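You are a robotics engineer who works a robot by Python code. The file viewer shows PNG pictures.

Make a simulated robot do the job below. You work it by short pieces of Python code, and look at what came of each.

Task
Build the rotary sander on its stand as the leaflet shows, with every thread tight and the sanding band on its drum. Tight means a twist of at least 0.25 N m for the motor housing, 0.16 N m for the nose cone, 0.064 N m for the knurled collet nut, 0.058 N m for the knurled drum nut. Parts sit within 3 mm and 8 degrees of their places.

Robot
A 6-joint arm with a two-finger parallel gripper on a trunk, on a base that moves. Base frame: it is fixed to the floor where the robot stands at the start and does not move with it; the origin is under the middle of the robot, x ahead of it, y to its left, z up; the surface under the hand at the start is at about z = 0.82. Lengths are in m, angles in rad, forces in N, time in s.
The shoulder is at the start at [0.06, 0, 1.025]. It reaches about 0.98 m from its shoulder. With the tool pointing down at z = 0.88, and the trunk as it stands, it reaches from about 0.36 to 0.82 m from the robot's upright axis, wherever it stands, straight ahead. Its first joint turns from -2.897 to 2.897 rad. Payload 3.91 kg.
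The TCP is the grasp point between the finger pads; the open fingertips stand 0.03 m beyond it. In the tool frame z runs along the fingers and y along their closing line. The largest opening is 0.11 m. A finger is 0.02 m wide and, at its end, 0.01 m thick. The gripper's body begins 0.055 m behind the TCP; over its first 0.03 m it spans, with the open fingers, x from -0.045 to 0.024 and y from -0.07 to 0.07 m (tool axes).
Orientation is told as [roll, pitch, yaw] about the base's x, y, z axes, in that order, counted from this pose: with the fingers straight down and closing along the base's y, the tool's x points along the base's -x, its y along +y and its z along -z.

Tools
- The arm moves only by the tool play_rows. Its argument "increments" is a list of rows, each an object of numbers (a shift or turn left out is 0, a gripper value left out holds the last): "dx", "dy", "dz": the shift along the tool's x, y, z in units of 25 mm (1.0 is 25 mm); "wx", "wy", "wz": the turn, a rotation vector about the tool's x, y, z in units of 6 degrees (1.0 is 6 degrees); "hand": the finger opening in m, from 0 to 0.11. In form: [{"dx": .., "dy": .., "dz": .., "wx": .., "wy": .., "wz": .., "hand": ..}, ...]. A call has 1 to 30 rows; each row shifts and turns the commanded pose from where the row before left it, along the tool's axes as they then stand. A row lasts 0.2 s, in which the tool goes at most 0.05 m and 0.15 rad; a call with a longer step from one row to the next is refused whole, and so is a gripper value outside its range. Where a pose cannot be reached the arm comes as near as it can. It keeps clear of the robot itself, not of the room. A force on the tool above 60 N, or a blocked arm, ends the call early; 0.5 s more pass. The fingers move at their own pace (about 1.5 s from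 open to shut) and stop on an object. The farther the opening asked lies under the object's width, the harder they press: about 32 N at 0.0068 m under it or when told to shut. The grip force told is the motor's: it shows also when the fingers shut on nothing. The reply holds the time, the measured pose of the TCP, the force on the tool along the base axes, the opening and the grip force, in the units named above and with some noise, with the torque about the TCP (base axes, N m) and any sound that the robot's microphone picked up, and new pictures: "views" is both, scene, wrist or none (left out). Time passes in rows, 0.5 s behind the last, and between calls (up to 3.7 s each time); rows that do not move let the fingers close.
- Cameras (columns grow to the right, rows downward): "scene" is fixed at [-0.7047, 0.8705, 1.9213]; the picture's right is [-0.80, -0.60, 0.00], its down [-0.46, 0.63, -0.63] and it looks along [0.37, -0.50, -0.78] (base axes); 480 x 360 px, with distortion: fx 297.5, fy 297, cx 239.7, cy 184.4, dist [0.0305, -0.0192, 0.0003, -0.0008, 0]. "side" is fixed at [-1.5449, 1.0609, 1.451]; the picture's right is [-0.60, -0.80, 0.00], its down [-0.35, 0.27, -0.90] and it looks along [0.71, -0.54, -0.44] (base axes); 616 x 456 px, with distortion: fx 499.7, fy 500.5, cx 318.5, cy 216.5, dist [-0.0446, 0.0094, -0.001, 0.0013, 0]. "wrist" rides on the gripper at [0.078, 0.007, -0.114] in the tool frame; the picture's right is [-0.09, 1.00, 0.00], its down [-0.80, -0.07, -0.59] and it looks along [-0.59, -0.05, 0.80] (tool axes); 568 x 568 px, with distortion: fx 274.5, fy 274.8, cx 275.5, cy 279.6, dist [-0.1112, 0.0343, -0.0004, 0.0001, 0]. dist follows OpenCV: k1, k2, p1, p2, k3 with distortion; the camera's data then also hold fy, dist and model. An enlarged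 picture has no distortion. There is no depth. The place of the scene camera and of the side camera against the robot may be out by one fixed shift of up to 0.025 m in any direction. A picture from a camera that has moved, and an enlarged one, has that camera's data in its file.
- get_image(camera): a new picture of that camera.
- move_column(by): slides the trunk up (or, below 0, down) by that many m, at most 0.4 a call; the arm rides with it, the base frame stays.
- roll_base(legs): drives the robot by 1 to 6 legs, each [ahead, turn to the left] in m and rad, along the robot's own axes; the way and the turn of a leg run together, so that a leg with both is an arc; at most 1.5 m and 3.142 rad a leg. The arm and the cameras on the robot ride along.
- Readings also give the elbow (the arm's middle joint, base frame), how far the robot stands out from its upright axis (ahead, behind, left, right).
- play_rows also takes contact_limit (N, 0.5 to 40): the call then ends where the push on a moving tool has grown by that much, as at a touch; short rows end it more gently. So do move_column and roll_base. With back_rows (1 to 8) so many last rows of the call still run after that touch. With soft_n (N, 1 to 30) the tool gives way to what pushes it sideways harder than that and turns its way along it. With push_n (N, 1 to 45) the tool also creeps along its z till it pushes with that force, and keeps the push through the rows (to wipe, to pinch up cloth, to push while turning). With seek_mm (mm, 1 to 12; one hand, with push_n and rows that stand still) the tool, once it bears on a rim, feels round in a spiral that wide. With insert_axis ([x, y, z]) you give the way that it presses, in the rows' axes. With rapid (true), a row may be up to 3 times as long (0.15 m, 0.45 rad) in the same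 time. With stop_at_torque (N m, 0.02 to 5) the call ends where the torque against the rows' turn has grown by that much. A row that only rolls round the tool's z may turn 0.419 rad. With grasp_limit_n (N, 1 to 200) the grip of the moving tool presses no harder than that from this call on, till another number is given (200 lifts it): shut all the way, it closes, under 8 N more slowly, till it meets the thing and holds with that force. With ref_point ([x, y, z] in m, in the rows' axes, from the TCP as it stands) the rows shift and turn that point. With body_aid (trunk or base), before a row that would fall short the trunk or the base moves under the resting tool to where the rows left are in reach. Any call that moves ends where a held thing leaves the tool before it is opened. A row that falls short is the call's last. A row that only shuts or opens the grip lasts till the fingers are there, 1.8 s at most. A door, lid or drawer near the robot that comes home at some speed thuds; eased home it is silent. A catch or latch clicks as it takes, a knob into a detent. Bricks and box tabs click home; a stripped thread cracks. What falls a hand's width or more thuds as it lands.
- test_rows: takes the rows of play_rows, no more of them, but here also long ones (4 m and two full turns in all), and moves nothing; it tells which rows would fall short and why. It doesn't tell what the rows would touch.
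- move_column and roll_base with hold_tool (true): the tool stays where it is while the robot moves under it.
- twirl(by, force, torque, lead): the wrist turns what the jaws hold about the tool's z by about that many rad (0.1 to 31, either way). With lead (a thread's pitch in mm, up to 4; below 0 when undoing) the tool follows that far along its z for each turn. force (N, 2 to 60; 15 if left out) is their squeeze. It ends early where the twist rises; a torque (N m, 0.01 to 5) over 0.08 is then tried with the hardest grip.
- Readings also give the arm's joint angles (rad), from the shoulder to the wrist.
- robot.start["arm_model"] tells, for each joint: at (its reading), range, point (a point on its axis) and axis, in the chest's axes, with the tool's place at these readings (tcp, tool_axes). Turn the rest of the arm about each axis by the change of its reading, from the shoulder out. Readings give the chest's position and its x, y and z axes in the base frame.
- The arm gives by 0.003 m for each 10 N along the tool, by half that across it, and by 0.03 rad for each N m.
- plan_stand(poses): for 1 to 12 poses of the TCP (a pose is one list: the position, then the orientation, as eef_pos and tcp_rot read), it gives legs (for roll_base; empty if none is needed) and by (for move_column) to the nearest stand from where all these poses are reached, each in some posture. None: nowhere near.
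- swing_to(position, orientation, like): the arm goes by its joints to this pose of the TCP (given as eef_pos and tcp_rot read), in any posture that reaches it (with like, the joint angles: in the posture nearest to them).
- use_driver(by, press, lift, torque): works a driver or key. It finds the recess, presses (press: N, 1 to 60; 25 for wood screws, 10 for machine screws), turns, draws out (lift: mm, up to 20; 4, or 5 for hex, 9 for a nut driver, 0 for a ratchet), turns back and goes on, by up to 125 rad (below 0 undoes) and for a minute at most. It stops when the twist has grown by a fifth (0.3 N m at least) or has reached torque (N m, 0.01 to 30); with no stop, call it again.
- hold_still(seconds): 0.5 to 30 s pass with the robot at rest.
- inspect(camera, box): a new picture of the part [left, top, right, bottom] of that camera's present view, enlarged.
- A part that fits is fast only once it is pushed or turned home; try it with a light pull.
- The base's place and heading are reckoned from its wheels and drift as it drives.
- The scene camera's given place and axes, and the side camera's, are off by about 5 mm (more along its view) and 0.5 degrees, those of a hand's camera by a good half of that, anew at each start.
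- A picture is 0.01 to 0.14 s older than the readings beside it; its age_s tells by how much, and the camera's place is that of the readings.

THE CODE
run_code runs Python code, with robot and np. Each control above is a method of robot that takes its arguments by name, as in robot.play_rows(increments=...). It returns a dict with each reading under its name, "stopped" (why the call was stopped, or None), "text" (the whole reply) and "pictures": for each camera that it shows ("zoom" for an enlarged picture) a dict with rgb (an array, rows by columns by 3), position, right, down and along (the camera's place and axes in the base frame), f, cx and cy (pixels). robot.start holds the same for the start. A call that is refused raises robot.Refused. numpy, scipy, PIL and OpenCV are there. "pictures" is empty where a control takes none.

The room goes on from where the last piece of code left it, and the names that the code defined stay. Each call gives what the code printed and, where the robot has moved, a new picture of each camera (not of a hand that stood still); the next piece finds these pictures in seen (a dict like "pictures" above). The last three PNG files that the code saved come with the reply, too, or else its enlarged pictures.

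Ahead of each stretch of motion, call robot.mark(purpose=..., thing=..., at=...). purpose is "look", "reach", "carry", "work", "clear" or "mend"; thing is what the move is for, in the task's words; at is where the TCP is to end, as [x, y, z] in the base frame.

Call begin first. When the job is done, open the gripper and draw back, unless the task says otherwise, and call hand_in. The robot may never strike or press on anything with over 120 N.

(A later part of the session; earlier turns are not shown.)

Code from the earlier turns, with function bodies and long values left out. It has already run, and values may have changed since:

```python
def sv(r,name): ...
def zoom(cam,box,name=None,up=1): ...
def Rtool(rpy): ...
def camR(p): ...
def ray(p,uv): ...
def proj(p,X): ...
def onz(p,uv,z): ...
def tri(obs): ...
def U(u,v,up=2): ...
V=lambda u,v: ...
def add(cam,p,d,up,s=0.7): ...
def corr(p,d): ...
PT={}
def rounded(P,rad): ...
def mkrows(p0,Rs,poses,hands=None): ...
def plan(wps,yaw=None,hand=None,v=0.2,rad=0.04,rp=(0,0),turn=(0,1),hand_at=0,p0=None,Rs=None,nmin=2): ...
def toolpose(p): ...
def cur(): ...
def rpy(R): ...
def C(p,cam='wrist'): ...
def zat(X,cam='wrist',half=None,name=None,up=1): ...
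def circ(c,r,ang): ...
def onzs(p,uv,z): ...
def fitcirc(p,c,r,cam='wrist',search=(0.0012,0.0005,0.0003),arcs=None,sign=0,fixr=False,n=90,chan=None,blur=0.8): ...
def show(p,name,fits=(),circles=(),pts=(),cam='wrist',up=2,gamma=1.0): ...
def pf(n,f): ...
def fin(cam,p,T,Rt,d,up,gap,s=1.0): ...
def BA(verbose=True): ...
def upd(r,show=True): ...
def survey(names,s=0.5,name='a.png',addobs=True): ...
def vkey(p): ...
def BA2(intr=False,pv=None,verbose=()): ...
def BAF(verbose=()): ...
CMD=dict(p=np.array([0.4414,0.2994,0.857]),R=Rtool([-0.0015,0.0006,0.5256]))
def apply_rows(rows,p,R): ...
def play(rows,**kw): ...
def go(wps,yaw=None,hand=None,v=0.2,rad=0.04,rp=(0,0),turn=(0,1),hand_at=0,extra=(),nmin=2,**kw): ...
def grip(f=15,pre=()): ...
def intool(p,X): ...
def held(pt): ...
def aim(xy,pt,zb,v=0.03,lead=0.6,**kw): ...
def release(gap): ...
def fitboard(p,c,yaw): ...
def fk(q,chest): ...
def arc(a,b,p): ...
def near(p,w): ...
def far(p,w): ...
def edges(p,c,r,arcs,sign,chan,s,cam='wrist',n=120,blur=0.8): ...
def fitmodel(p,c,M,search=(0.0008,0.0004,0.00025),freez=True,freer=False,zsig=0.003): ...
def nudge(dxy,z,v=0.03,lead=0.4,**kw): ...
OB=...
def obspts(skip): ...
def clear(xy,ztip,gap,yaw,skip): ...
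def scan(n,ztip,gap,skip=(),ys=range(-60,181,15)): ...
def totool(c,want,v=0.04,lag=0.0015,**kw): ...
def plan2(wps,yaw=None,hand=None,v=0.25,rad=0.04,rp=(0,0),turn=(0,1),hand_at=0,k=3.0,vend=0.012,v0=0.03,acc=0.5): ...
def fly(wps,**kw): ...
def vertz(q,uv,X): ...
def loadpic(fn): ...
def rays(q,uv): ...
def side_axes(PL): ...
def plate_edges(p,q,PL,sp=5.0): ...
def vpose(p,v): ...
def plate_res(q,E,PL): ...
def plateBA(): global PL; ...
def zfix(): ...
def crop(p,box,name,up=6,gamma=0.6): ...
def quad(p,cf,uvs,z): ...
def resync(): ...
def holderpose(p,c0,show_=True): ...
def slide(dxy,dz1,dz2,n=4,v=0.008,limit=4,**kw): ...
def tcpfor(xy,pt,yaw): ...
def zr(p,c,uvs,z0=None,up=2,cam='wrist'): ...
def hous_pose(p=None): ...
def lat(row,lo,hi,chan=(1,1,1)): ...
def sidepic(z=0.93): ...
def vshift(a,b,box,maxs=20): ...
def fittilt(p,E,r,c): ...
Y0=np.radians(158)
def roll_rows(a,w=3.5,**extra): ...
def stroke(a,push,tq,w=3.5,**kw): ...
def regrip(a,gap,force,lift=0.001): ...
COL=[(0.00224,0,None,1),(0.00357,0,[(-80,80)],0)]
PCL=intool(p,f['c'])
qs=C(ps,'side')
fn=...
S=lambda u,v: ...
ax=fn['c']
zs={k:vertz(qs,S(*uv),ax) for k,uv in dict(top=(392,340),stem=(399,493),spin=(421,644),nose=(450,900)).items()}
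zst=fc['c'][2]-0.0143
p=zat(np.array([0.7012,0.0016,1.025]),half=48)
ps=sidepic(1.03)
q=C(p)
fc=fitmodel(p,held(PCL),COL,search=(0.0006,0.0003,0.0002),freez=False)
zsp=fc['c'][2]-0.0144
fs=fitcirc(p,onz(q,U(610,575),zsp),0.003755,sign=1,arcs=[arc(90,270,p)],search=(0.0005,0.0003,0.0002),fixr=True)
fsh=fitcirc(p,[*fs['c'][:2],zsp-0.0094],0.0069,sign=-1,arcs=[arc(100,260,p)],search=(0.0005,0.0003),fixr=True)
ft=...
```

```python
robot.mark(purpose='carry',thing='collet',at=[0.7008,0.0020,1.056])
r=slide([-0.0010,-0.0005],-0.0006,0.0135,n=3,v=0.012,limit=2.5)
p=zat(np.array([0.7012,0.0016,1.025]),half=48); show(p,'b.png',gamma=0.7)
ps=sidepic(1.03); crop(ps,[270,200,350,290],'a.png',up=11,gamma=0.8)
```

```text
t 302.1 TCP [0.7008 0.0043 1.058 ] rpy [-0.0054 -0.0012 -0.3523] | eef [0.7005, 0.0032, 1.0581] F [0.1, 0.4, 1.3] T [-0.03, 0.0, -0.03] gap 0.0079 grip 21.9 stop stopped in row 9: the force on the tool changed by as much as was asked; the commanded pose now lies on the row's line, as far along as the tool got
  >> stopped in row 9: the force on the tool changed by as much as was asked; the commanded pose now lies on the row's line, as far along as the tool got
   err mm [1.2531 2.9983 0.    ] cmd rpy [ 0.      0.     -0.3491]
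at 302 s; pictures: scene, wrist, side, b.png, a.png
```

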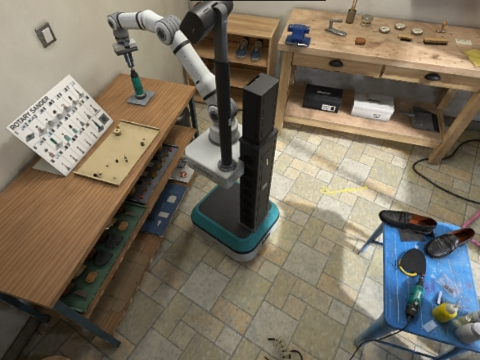

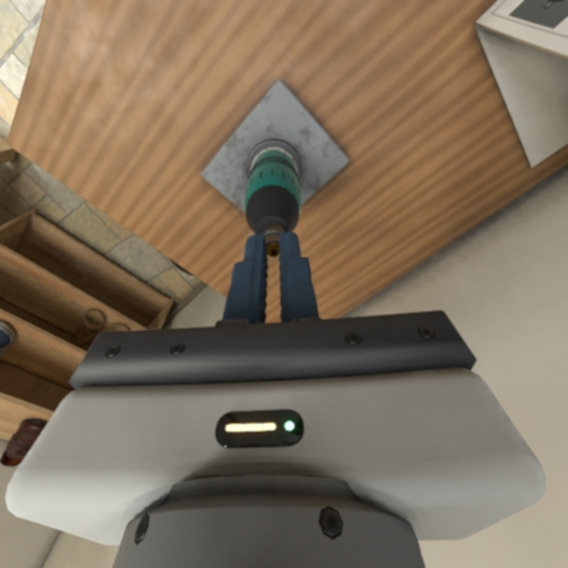

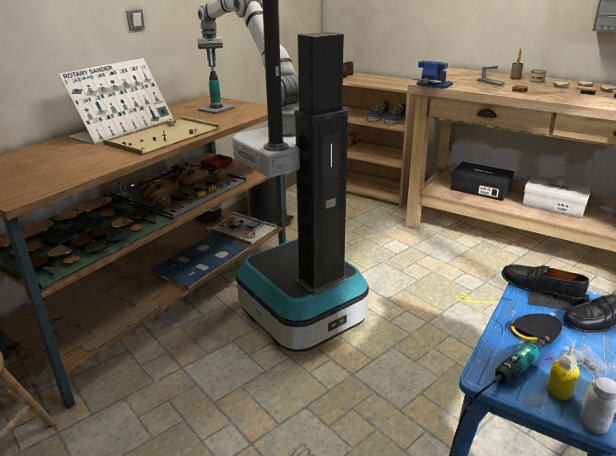

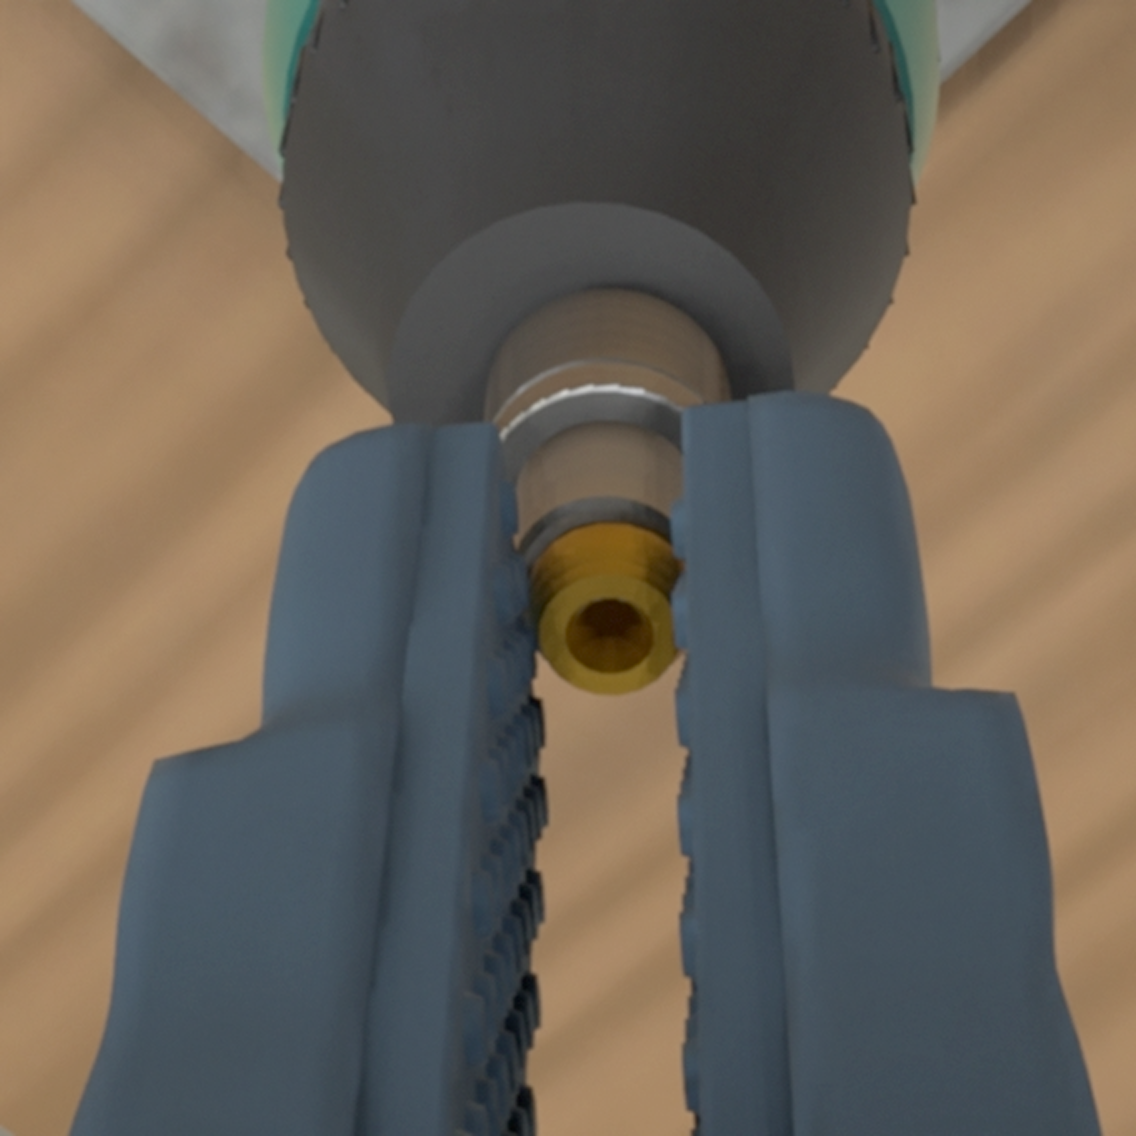

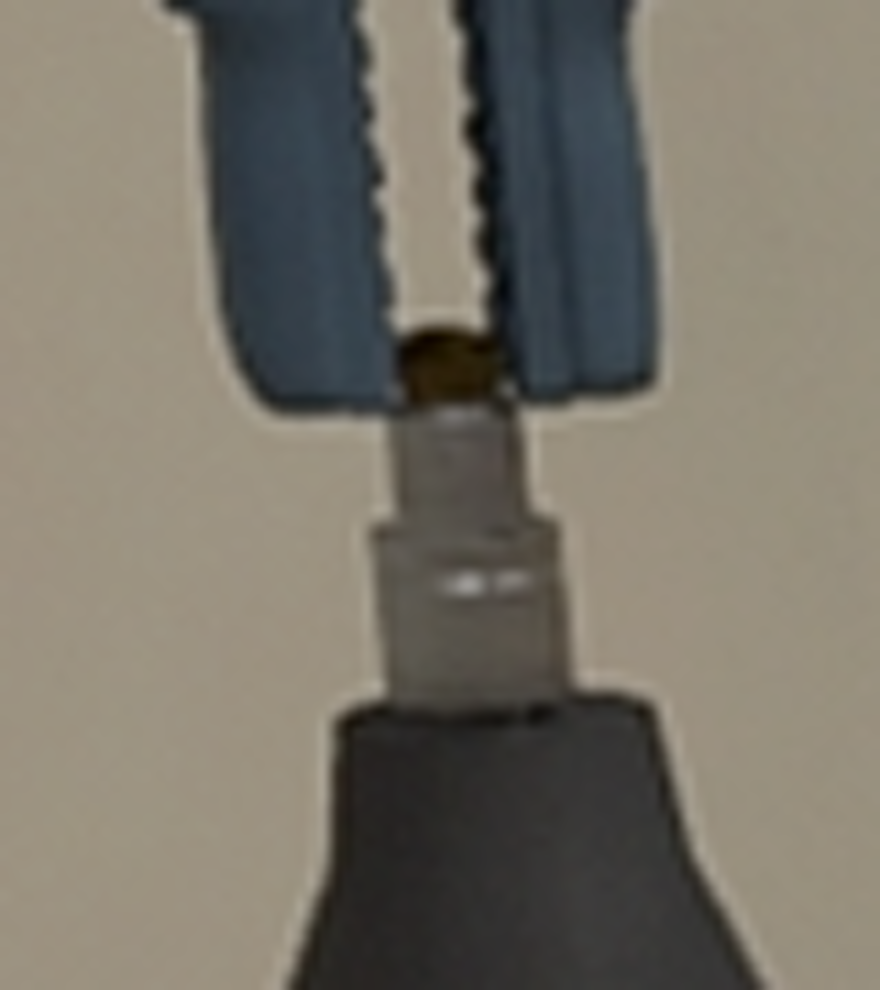

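```python
robot.mark(purpose='clear',thing='collet',at=[0.701,0.002,1.08])
r=play([dict(dz=-0.0006/0.025,hand=0.017),dict(hand=0.017)]); resync()
p=zat(np.array([0.7012,0.0016,1.025]),half=48); show(p,'a.png',gamma=0.7,up=1.5)
CN0=np.array(PT['cnut'][:2]); YC=np.radians(90)
robot.mark(purpose='reach',thing='collet nut',at=[CN0[0],CN0[1],0.864])
r=fly([[CMD['p'][0],CMD['p'][1],1.10],[CN0[0]+0.035,CN0[1]-0.03,0.97],[CN0[0],CN0[1],0.925],[CN0[0]-0.0005,CN0[1]-0.0005,0.886]],yaw=YC,hand=0.026,hand_at=0.2,turn=(0.1,0.9),rad=0.03)
p=zat(np.array([*CN0,0.838]),half=48); show(p,'b.png',gamma=0.7)
```

```text
t 302.9 TCP [0.7001 0.0036 1.0582] rpy [-0.0042 -0.0014 -0.3528] | eef [0.6987, 0.001, 1.0577] F [-0.6, -0.3, -0.3] T [0.01, 0.02, 0.02] gap 0.0168 grip 0.1 stop None
   err mm [ 0.605   2.2873 -0.3943] cmd rpy [ 0.      0.     -0.3491]
21 rows
t 307.5 TCP [0.3816 0.2778 0.8894] rpy [ 0.0016 -0.0026  1.5742] | eef [0.3805, 0.2761, 0.8891] F [-0.1, 0.3, -0.7] T [0.02, 0.0, 0.0] gap 0.0259 grip 0.0 stop None
   err mm [-0.0032  1.138   3.3892] cmd rpy [0.     0.     1.5708]
at 307 s; pictures: scene, wrist, side, a.png, b.png
```

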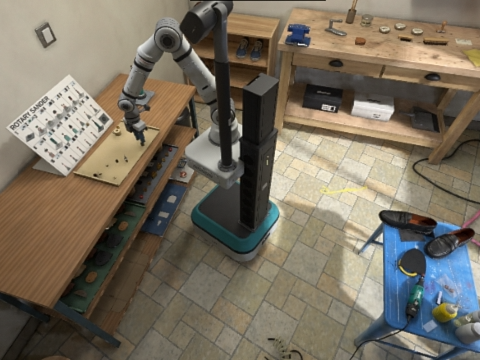

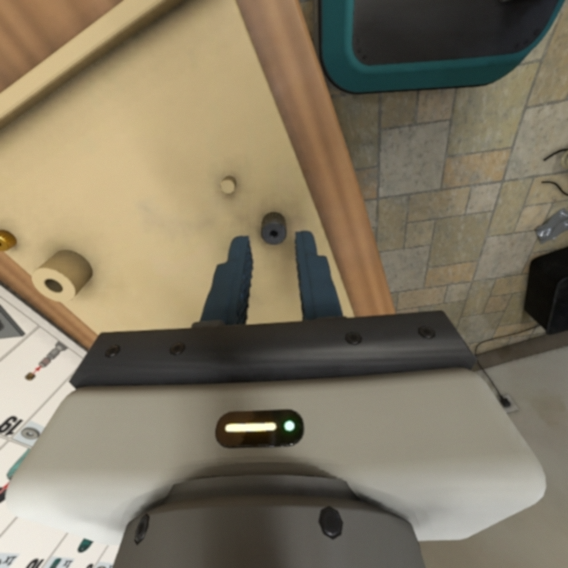

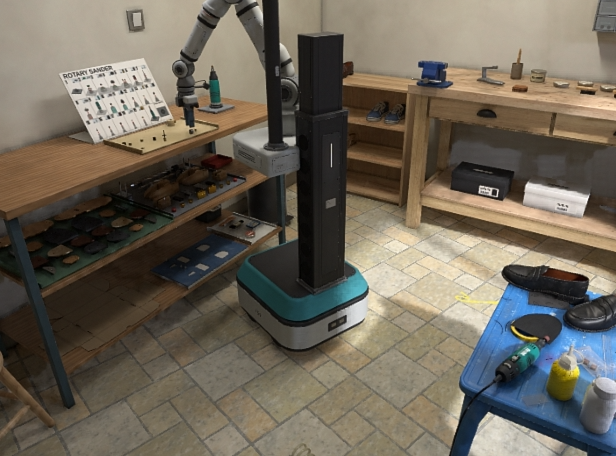

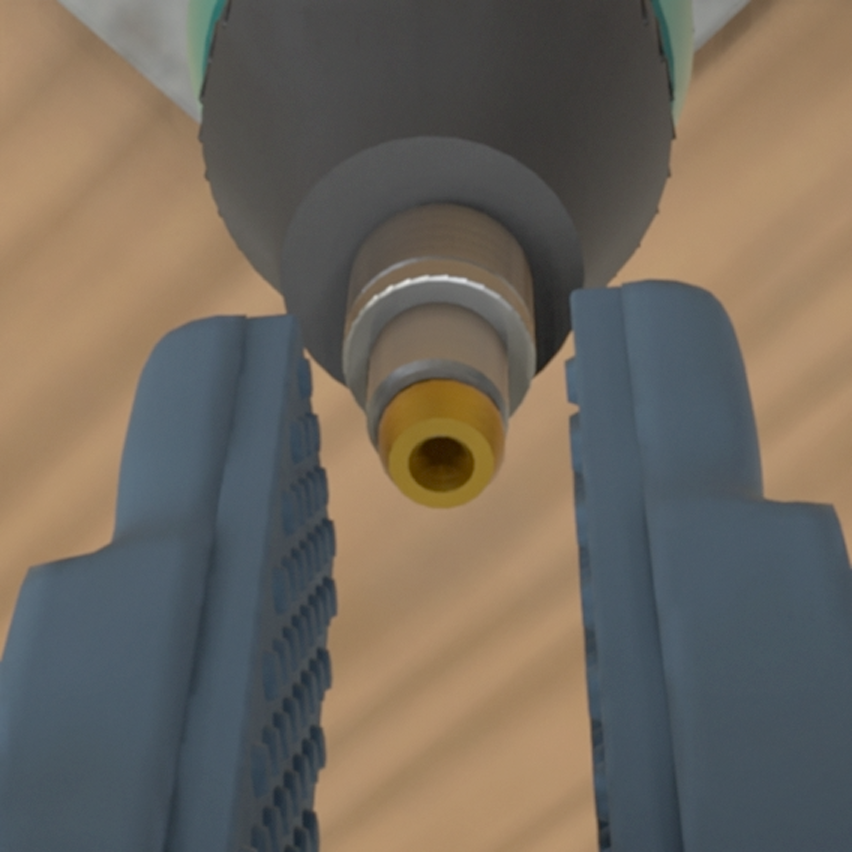

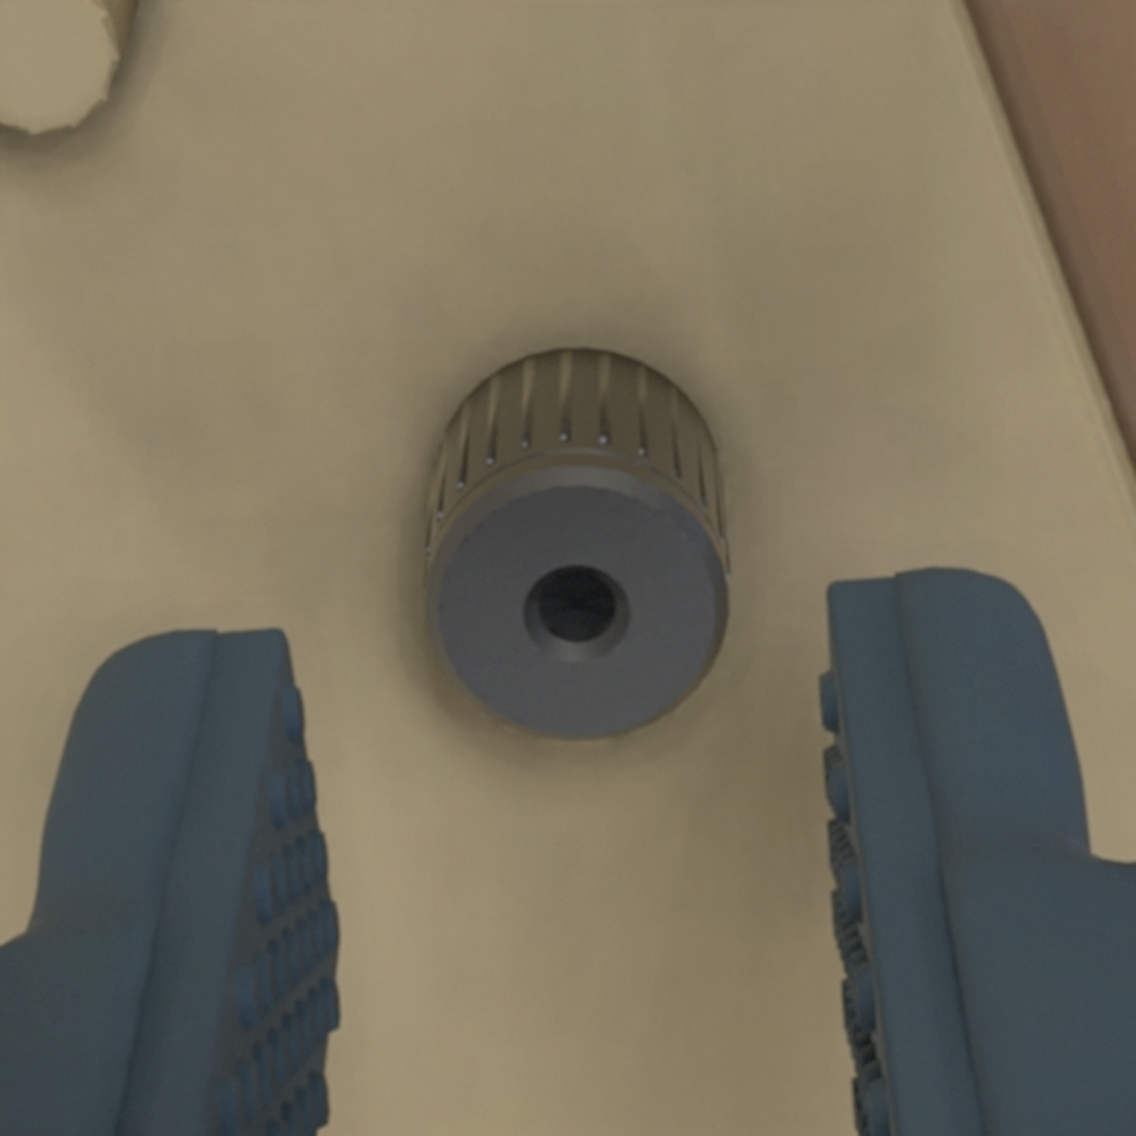

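```python
q=C(p); zt=0.8439+zfix(); c0=onz(q,U(577,613),zt)
f=fitcirc(p,c0,0.0029,sign=1,search=(0.0003,0.0002)); pf('hole top',f)
f2=fitcirc(p,c0,0.0077,sign=1,arcs=[arc(-75,75,p)],search=(0.0004,0.0002)); pf('top',f2)
f3=fitcirc(p,[*c0[:2],0.827+zfix()],0.0085,sign=1,arcs=[arc(120,240,p)],search=(0.0008,0.0003)); pf('foot',f3)
print('hole bottom',zr(p,f['c'],[(538,603),(616,603),(578,642),(550,631),(605,631)],z0=0.842))
print(intool(p,f['c']),intool(p,f3['c']))
show(p,'b.png',fits=[f,f2,f3],gamma=0.7,up=2)
pz=zat(np.array([*CN0,0.845]),'side',half=52); qs=C(pz,'side'); crop(pz,[275,190,345,265],'c.png',up=12,gamma=0.7)
for z in (0.827,0.8439,held([0,0,0.03])[2]): print(z,(proj(qs,[*f['c'][:2],z])+.5-[275,190])*12)
```

```text
hole top [0.3813 0.2765 0.8442] d 5.95 mad 0.008 frac 0.84
top [0.3806 0.276  0.8442] d 17.13 mad 0.027 frac 0.53
foot [0.3813 0.2765 0.8273] d 17.03 mad 0.009 frac 1.00
hole bottom (array([0.8434, 0.0022]), array([-0.03,  0.04,  0.03, -0.06,  0.02]))
[0.0014 0.0003 0.0451] [0.0015 0.0002 0.062 ]
0.827 [468.6323 762.6115]
0.8439 [434.9719 485.3483]
0.8593893703963122 [403.9043 229.4417]
at 307 s; pictures: b.png, c.png
```

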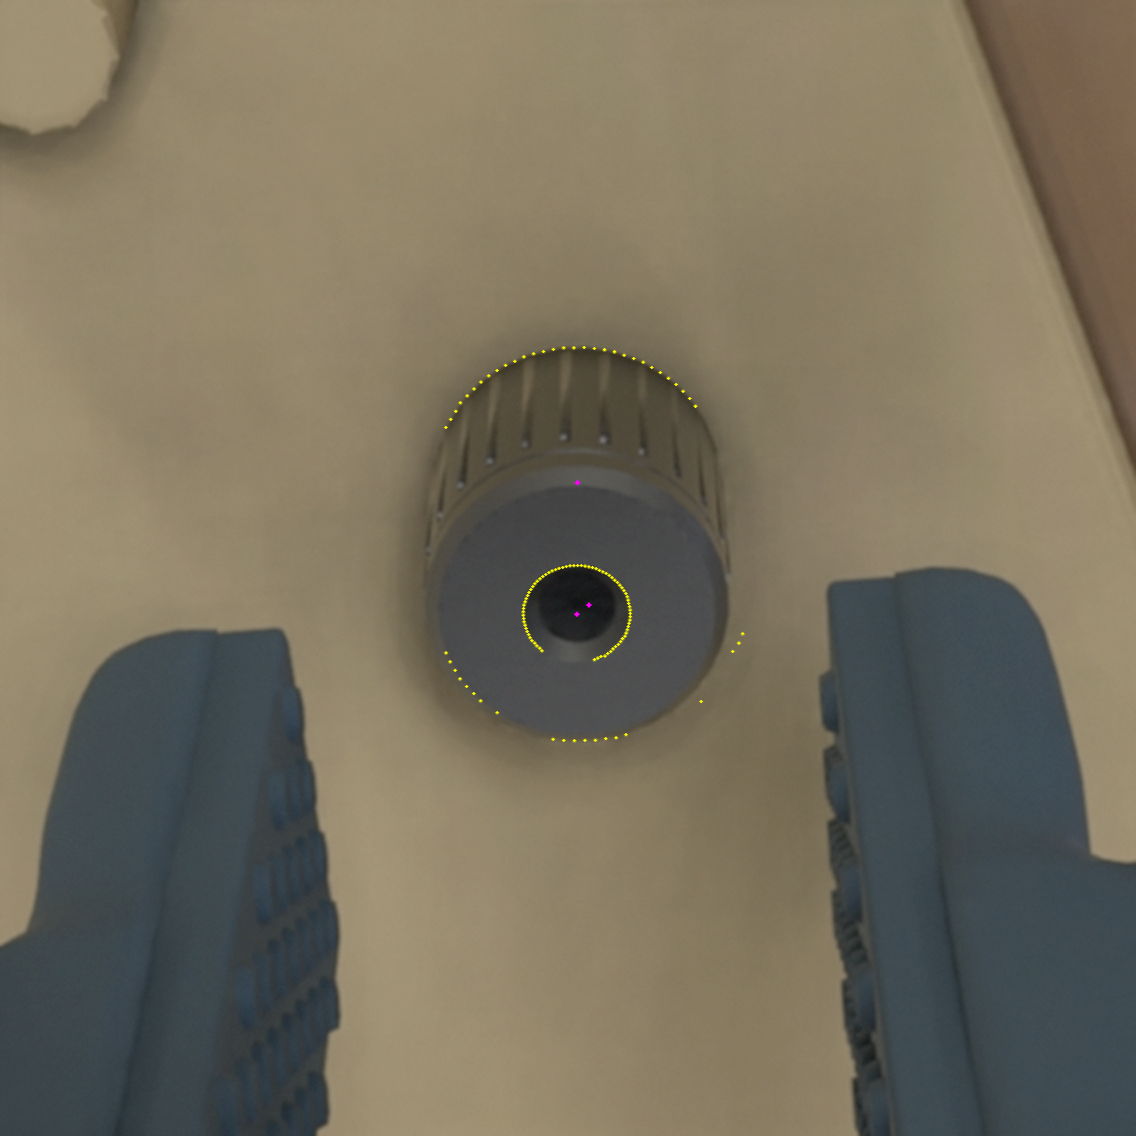

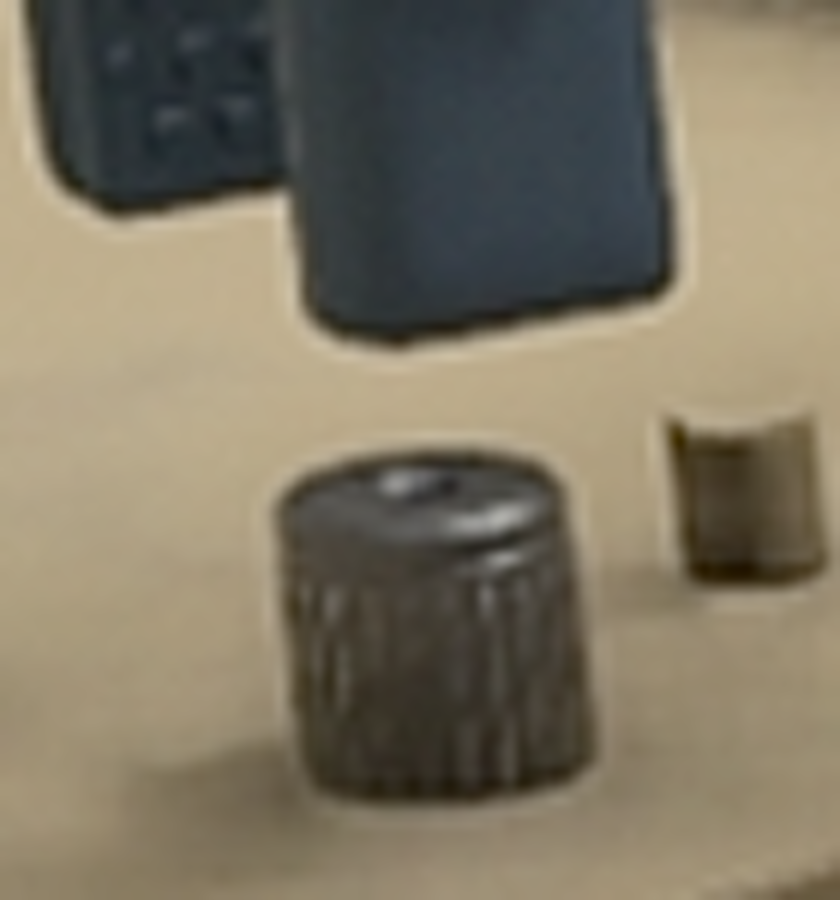

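```python
CNUT=[(0.002975,0,[(60,300)],1),(0.008515,-0.0169,[(125,235)],1)]
r=nudge([-0.0001,-0.0009],CMD['p'][2]-0.0252,v=0.05)
p=zat(held([0,0,0.025]),half=48); f=fitmodel(p,held([0,0,0.0192]),CNUT,search=(0.002,0.0006,0.0002),freez=False); show(p,'a.png',fits=[f],gamma=0.7,up=1.5)
t=intool(p,f['c'])
if abs(t[0])<0.001 and abs(t[1])<0.002:
    r=grip(18)
    p=zat(held([0,0,0.025]),half=48); f=fitmodel(p,held([t[0],0,0.0192]),CNUT,search=(0.001,0.0005,0.0002),freez=True,zsig=0.02); show(p,'b.png',fits=[f],gamma=0.7,up=2)
```

```text
t 308.6 TCP [0.3801 0.2751 0.8638] rpy [ 0.0047 -0.0016  1.5706] | eef [0.3785, 0.2749, 0.8644] F [-0.2, 0.7, -1.0] T [0.0, -0.01, 0.0] gap 0.0259 grip 0.1 stop None
   err mm [-1.4772 -0.6902  2.997 ] cmd rpy [0.     0.     1.5708]
fit [0.3811 0.2754 0.8446] tool [-0.0003 -0.0012  0.0192] mad 0.028 frac [np.float64(0.9), np.float64(1.0)] 
t 309.5 TCP [0.3802 0.2752 0.8637] rpy [ 0.0051 -0.0013  1.5706] | eef [0.3786, 0.275, 0.8644] F [-0.2, 0.4, -0.4] T [0.01, -0.02, -0.01] gap 0.0158 grip 15.6 stop None
  >> mean force: [0.14, 0.1, 0.02]
   err mm [-1.3229 -0.5291  2.8678] cmd rpy [0.     0.     1.5708]
fit [0.3801 0.2759 0.8438] tool [-0.0006 -0.      0.0199] mad 0.012 frac [np.float64(0.79), np.float64(1.0)]
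at 310 s; pictures: scene, wrist, side, a.png, b.png
```

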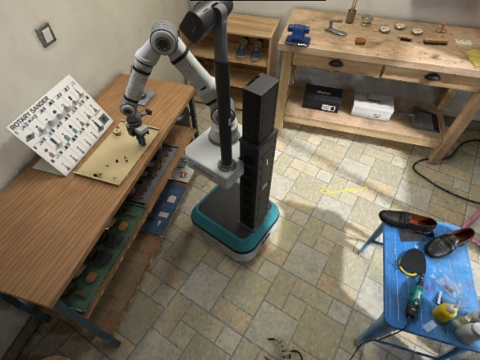

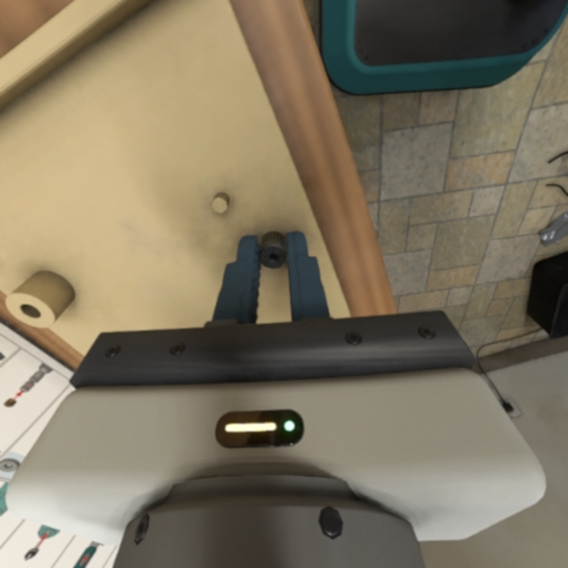

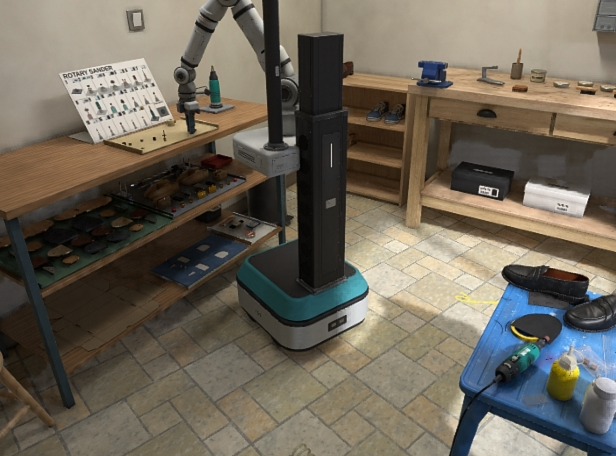

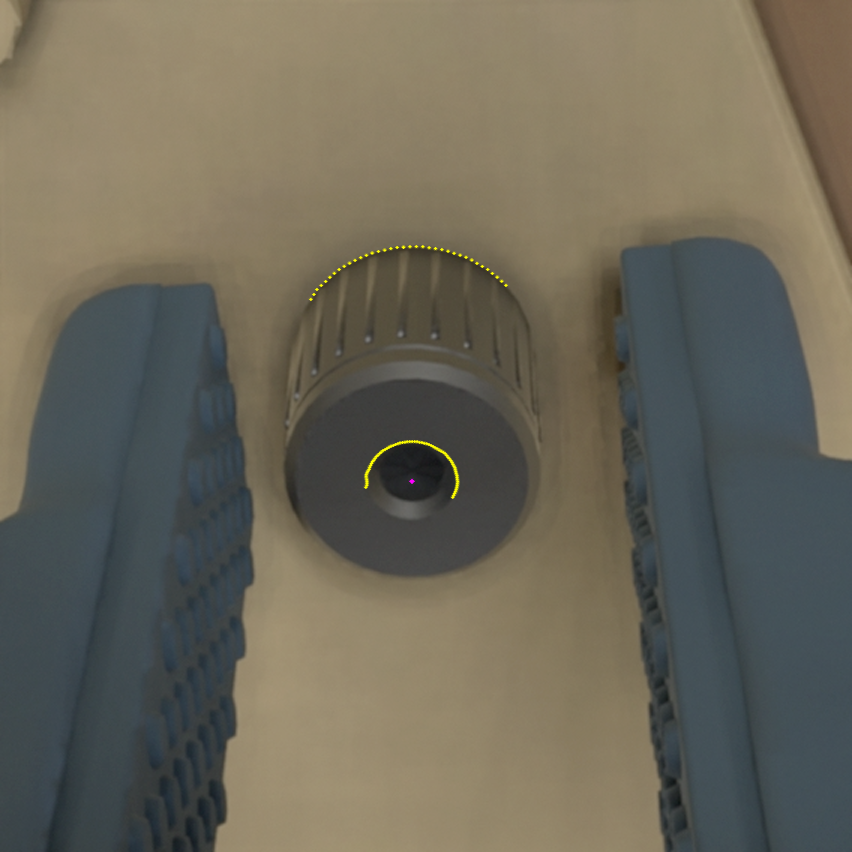

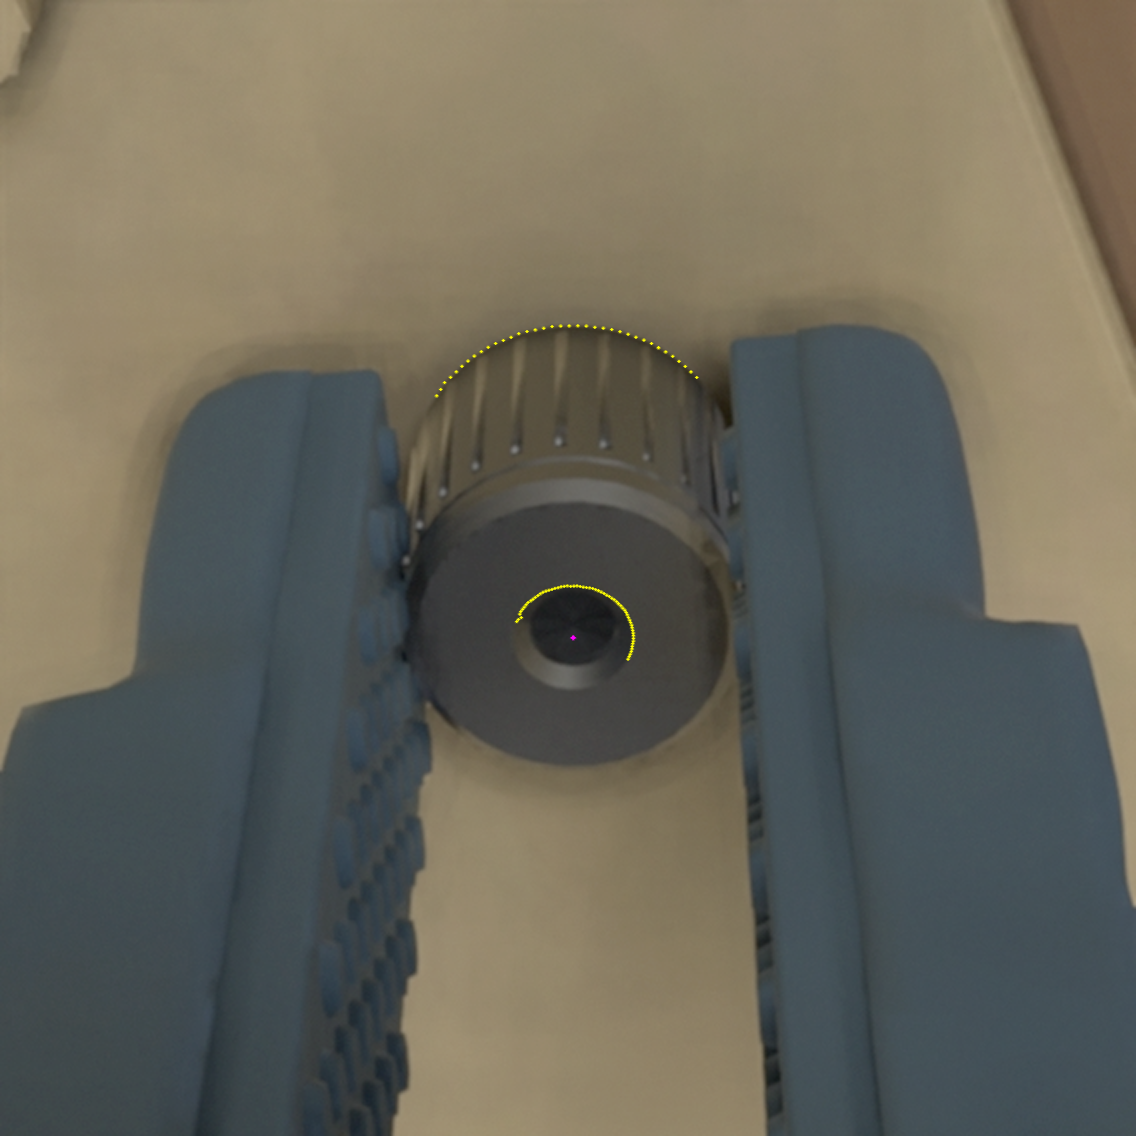

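```python
OB.pop('cnut',None); PCN=np.array([-0.0005,0,0.0197])
xy=np.array([0.7004,0.0012])
robot.mark(purpose='carry',thing='collet nut',at=[0.7008,0.0018,1.058])
r=fly([[CMD['p'][0],CMD['p'][1],0.95],[0.54,0.14,1.07],[xy[0]-0.022,xy[1]+0.018,1.108],[xy[0],xy[1],1.10],[xy[0],xy[1],1.073]],yaw=Y0,turn=(0.12,0.9),rad=0.03)
p=zat(np.array([0.7012,0.0016,1.035]),half=48); show(p,'b.png',gamma=0.7)
ps=sidepic(1.03); crop(ps,[265,165,355,275],'a.png',up=9,gamma=0.8)
```

```text
17 rows
t 313.2 TCP [0.7028 0.0026 1.0756] rpy [ 0.0033 -0.0052  2.7575] | eef [0.7012, 0.001, 1.0755] F [-0.1, 0.3, 0.2] T [0.01, 0.0, 0.01] gap 0.0157 grip 19.0 stop None
   err mm [2.3685 1.3855 2.5887] cmd rpy [0.     0.     2.7576]
at 313 s; pictures: scene, wrist, side, b.png, a.png
```

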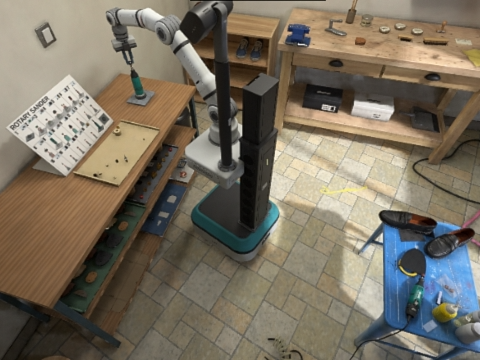

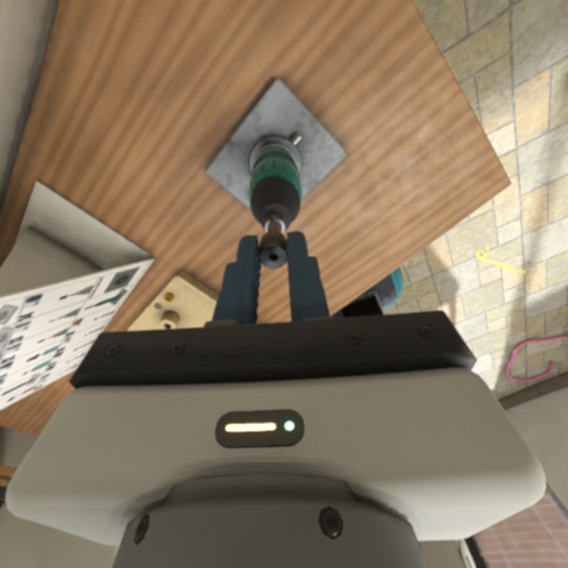

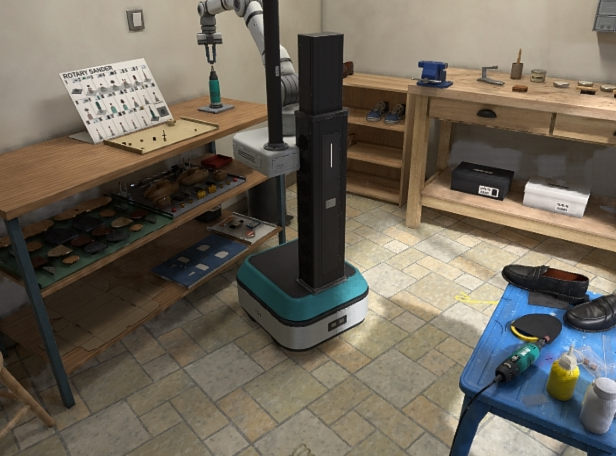

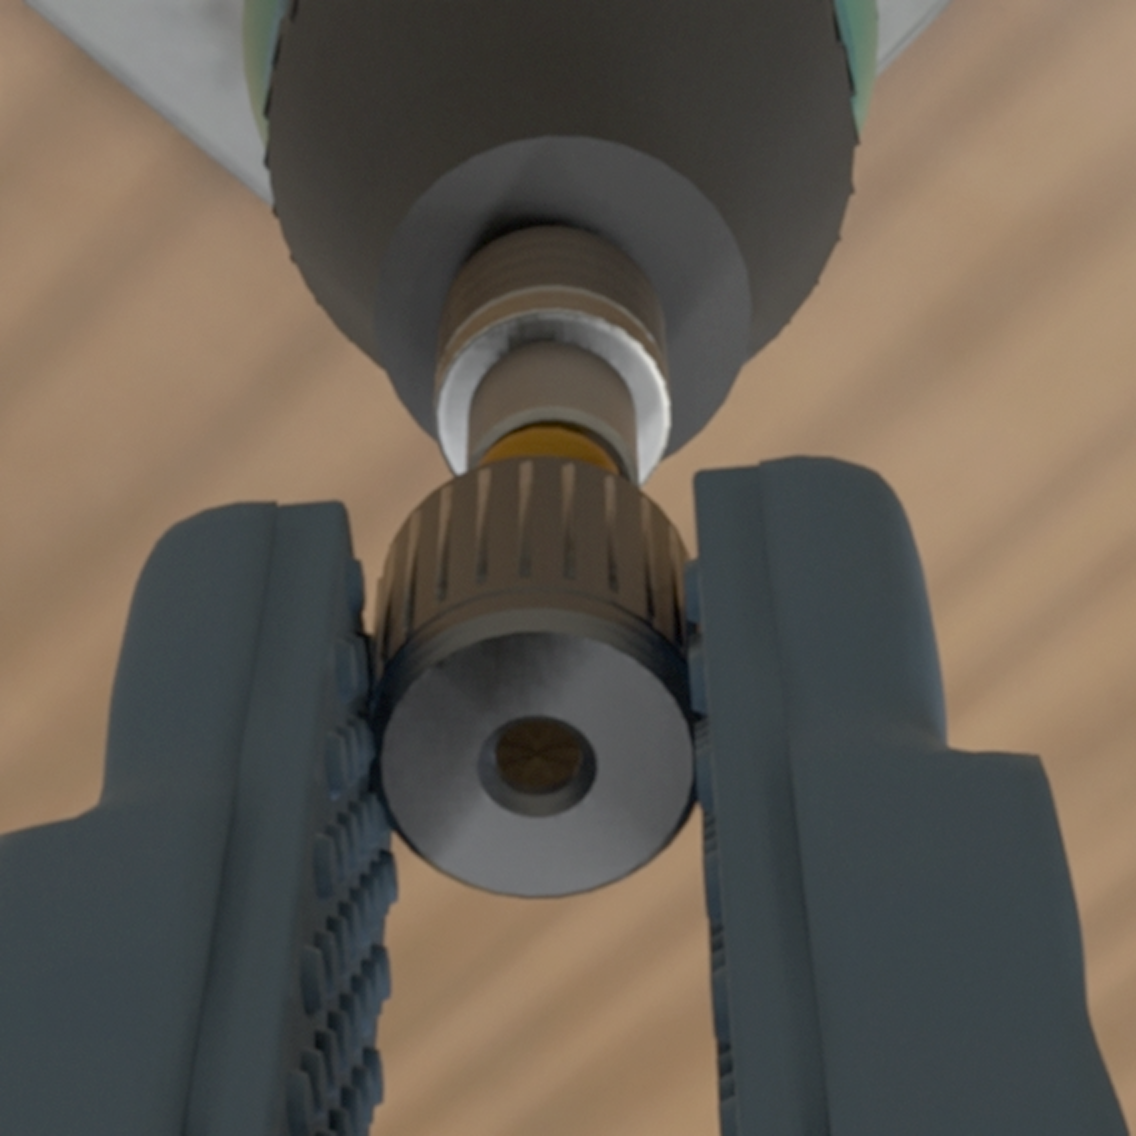

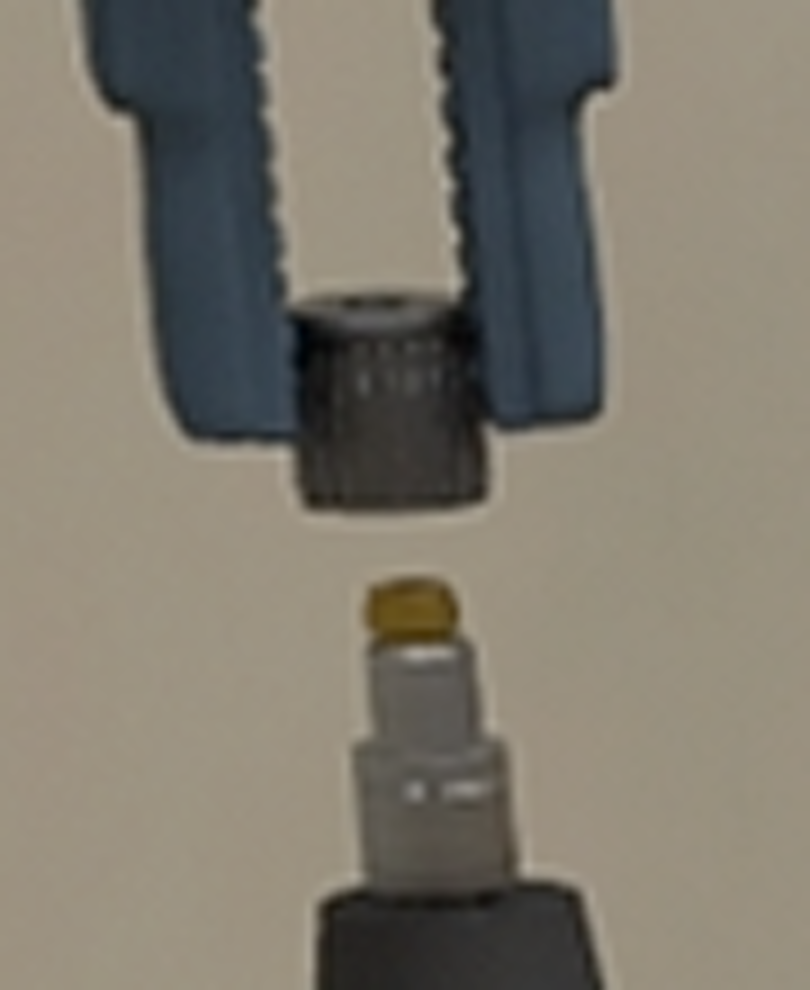

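```python
q=C(p); qs=C(ps,'side')
CN2=[(0.002975,0,None,1),(0.008515,-0.0169,[(135,225)],0)]
fc=fitmodel(p,held(PCN),CN2[:1],search=(0.0006,0.0003,0.0002),freez=False)
S=lambda u,v:((u+.5)/9-.5+265,(v+.5)/9-.5+165); ax=np.array([0.701,0.002,1.03])
zs={k:vertz(qs,S(*uv),ax) for k,uv in dict(top=(376,306),foot=(395,499),collet=(411,586),spin=(421,644),shoulder=(432,748),nose=(450,900)).items()}; print(zs)
zsh=fc['c'][2]-(zs['top']-zs['shoulder'])
fsh=fitcirc(p,onz(q,U(552,417),zsh),0.0069,sign=-1,arcs=[arc(70,290,p)],search=(0.0006,0.0003)); pf('shoulder',fsh)
fn=fitmodel(p,[*fsh['c'][:2],fc['c'][2]-(zs['top']-zs['nose'])],[(0.01178,0,[(80,280)],0)],search=(0.002,0.0006,0.0002),freez=False)
print('shoulder-nut',1000*(fsh['c']-fc['c']),'nose-nut',1000*(fn['c']-fc['c']))
show(p,'b.png',fits=[fc,fsh,fn],gamma=0.7,up=1.5)
```

```text
fit [0.7022 0.0027 1.0559] tool [-0.0004 -0.      0.0197] mad 0.015 frac [np.float64(1.0)] 
{'top': np.float64(1.0552321279383188), 'foot': np.float64(1.0383952546521806), 'collet': np.float64(1.0307448863948416), 'spin': np.float64(1.0256341758395813), 'shoulder': np.float64(1.0164689208640256), 'nose': np.float64(1.0030090299051948)}
shoulder [0.7017 0.002  1.0171] d 13.71 mad 0.028 frac 1.00
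fit [0.7016 0.0014 1.0037] tool [-0.0002  0.0013  0.0719] mad 0.016 frac [np.float64(0.94)] 
shoulder-nut [ -0.5111  -0.7704 -38.7632] nose-nut [ -0.6101  -1.3752 -52.2231]
at 313 s; pictures: b.png
```

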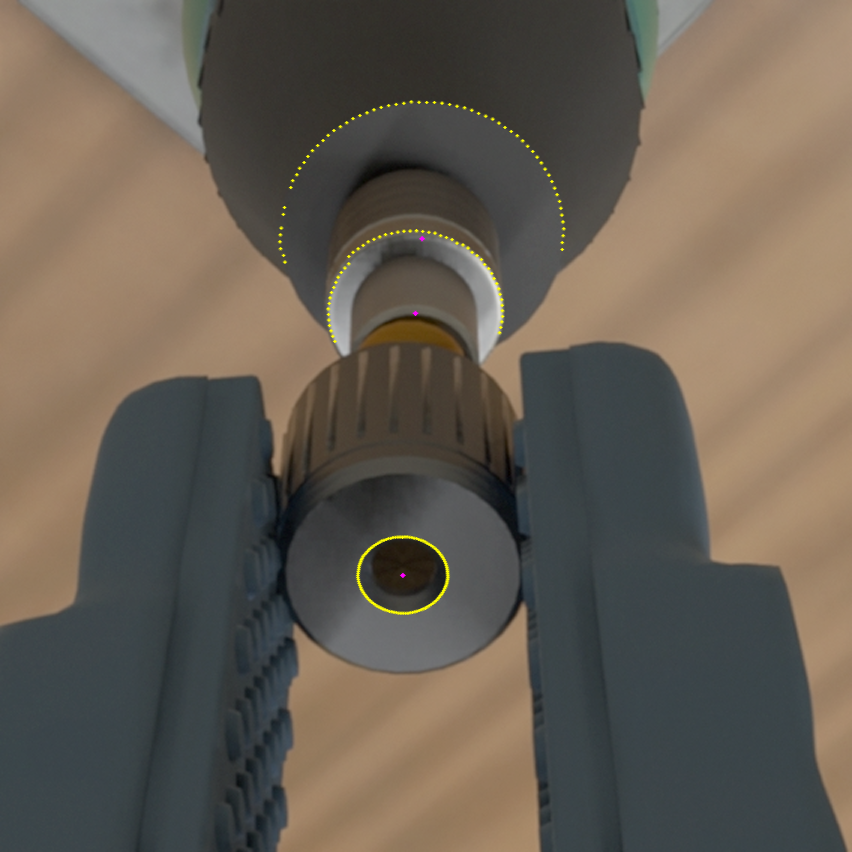

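```python
r=nudge([-0.0002,-0.0007],CMD['p'][2]-0.022,v=0.015,lead=0.15,contact_limit=3)
def nutstate(name='b.png'):
    p=zat(held([0,0,0.035]),half=48)
    fc=fitmodel(p,held(PCN),CN2[:1],search=(0.001,0.0004,0.0002),freez=False)
    fn=fitmodel(p,[*fc['c'][:2],1.0032+zfix()],[(0.01178,0,[(105,255)],0)],search=(0.002,0.0006,0.0002),freez=False)
    print('nose-nut',1000*(fn['c']-fc['c'])); show(p,name,fits=[fc,fn],gamma=0.7,up=2); return p
p=nutstate()
S0=sidepic(1.03); crop(S0,[270,190,350,280],'a.png',up=11,gamma=0.8)
```

```text
t 315.6 TCP [0.7013 0.0029 1.058 ] rpy [ 0.0022 -0.0039  2.7584] | eef [0.6998, 0.0005, 1.0574] F [1.6, 0.3, 1.5] T [0.0, -0.04, -0.05] gap 0.0157 grip 18.5 stop stopped in row 10: the force on the tool changed by as much as was asked; the commanded pose now lies on the row's line, as far along as the tool got
  >> stopped in row 10: the force on the tool changed by as much as was asked; the commanded pose now lies on the row's line, as far along as the tool got
   err mm [1.1209 2.3705 0.    ] cmd rpy [0.     0.     2.7576]
fit [0.7008 0.0031 1.0383] tool [-0.0005 -0.      0.0197] mad 0.013 frac [np.float64(1.0)] 
fit [0.7011 0.0026 1.0037] tool [0.0001 0.0002 0.0543] mad 0.026 frac [np.float64(0.94)] 
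nose-nut [  0.3461  -0.4536 -34.597 ]
at 316 s; pictures: scene, wrist, side, b.png, a.png
```

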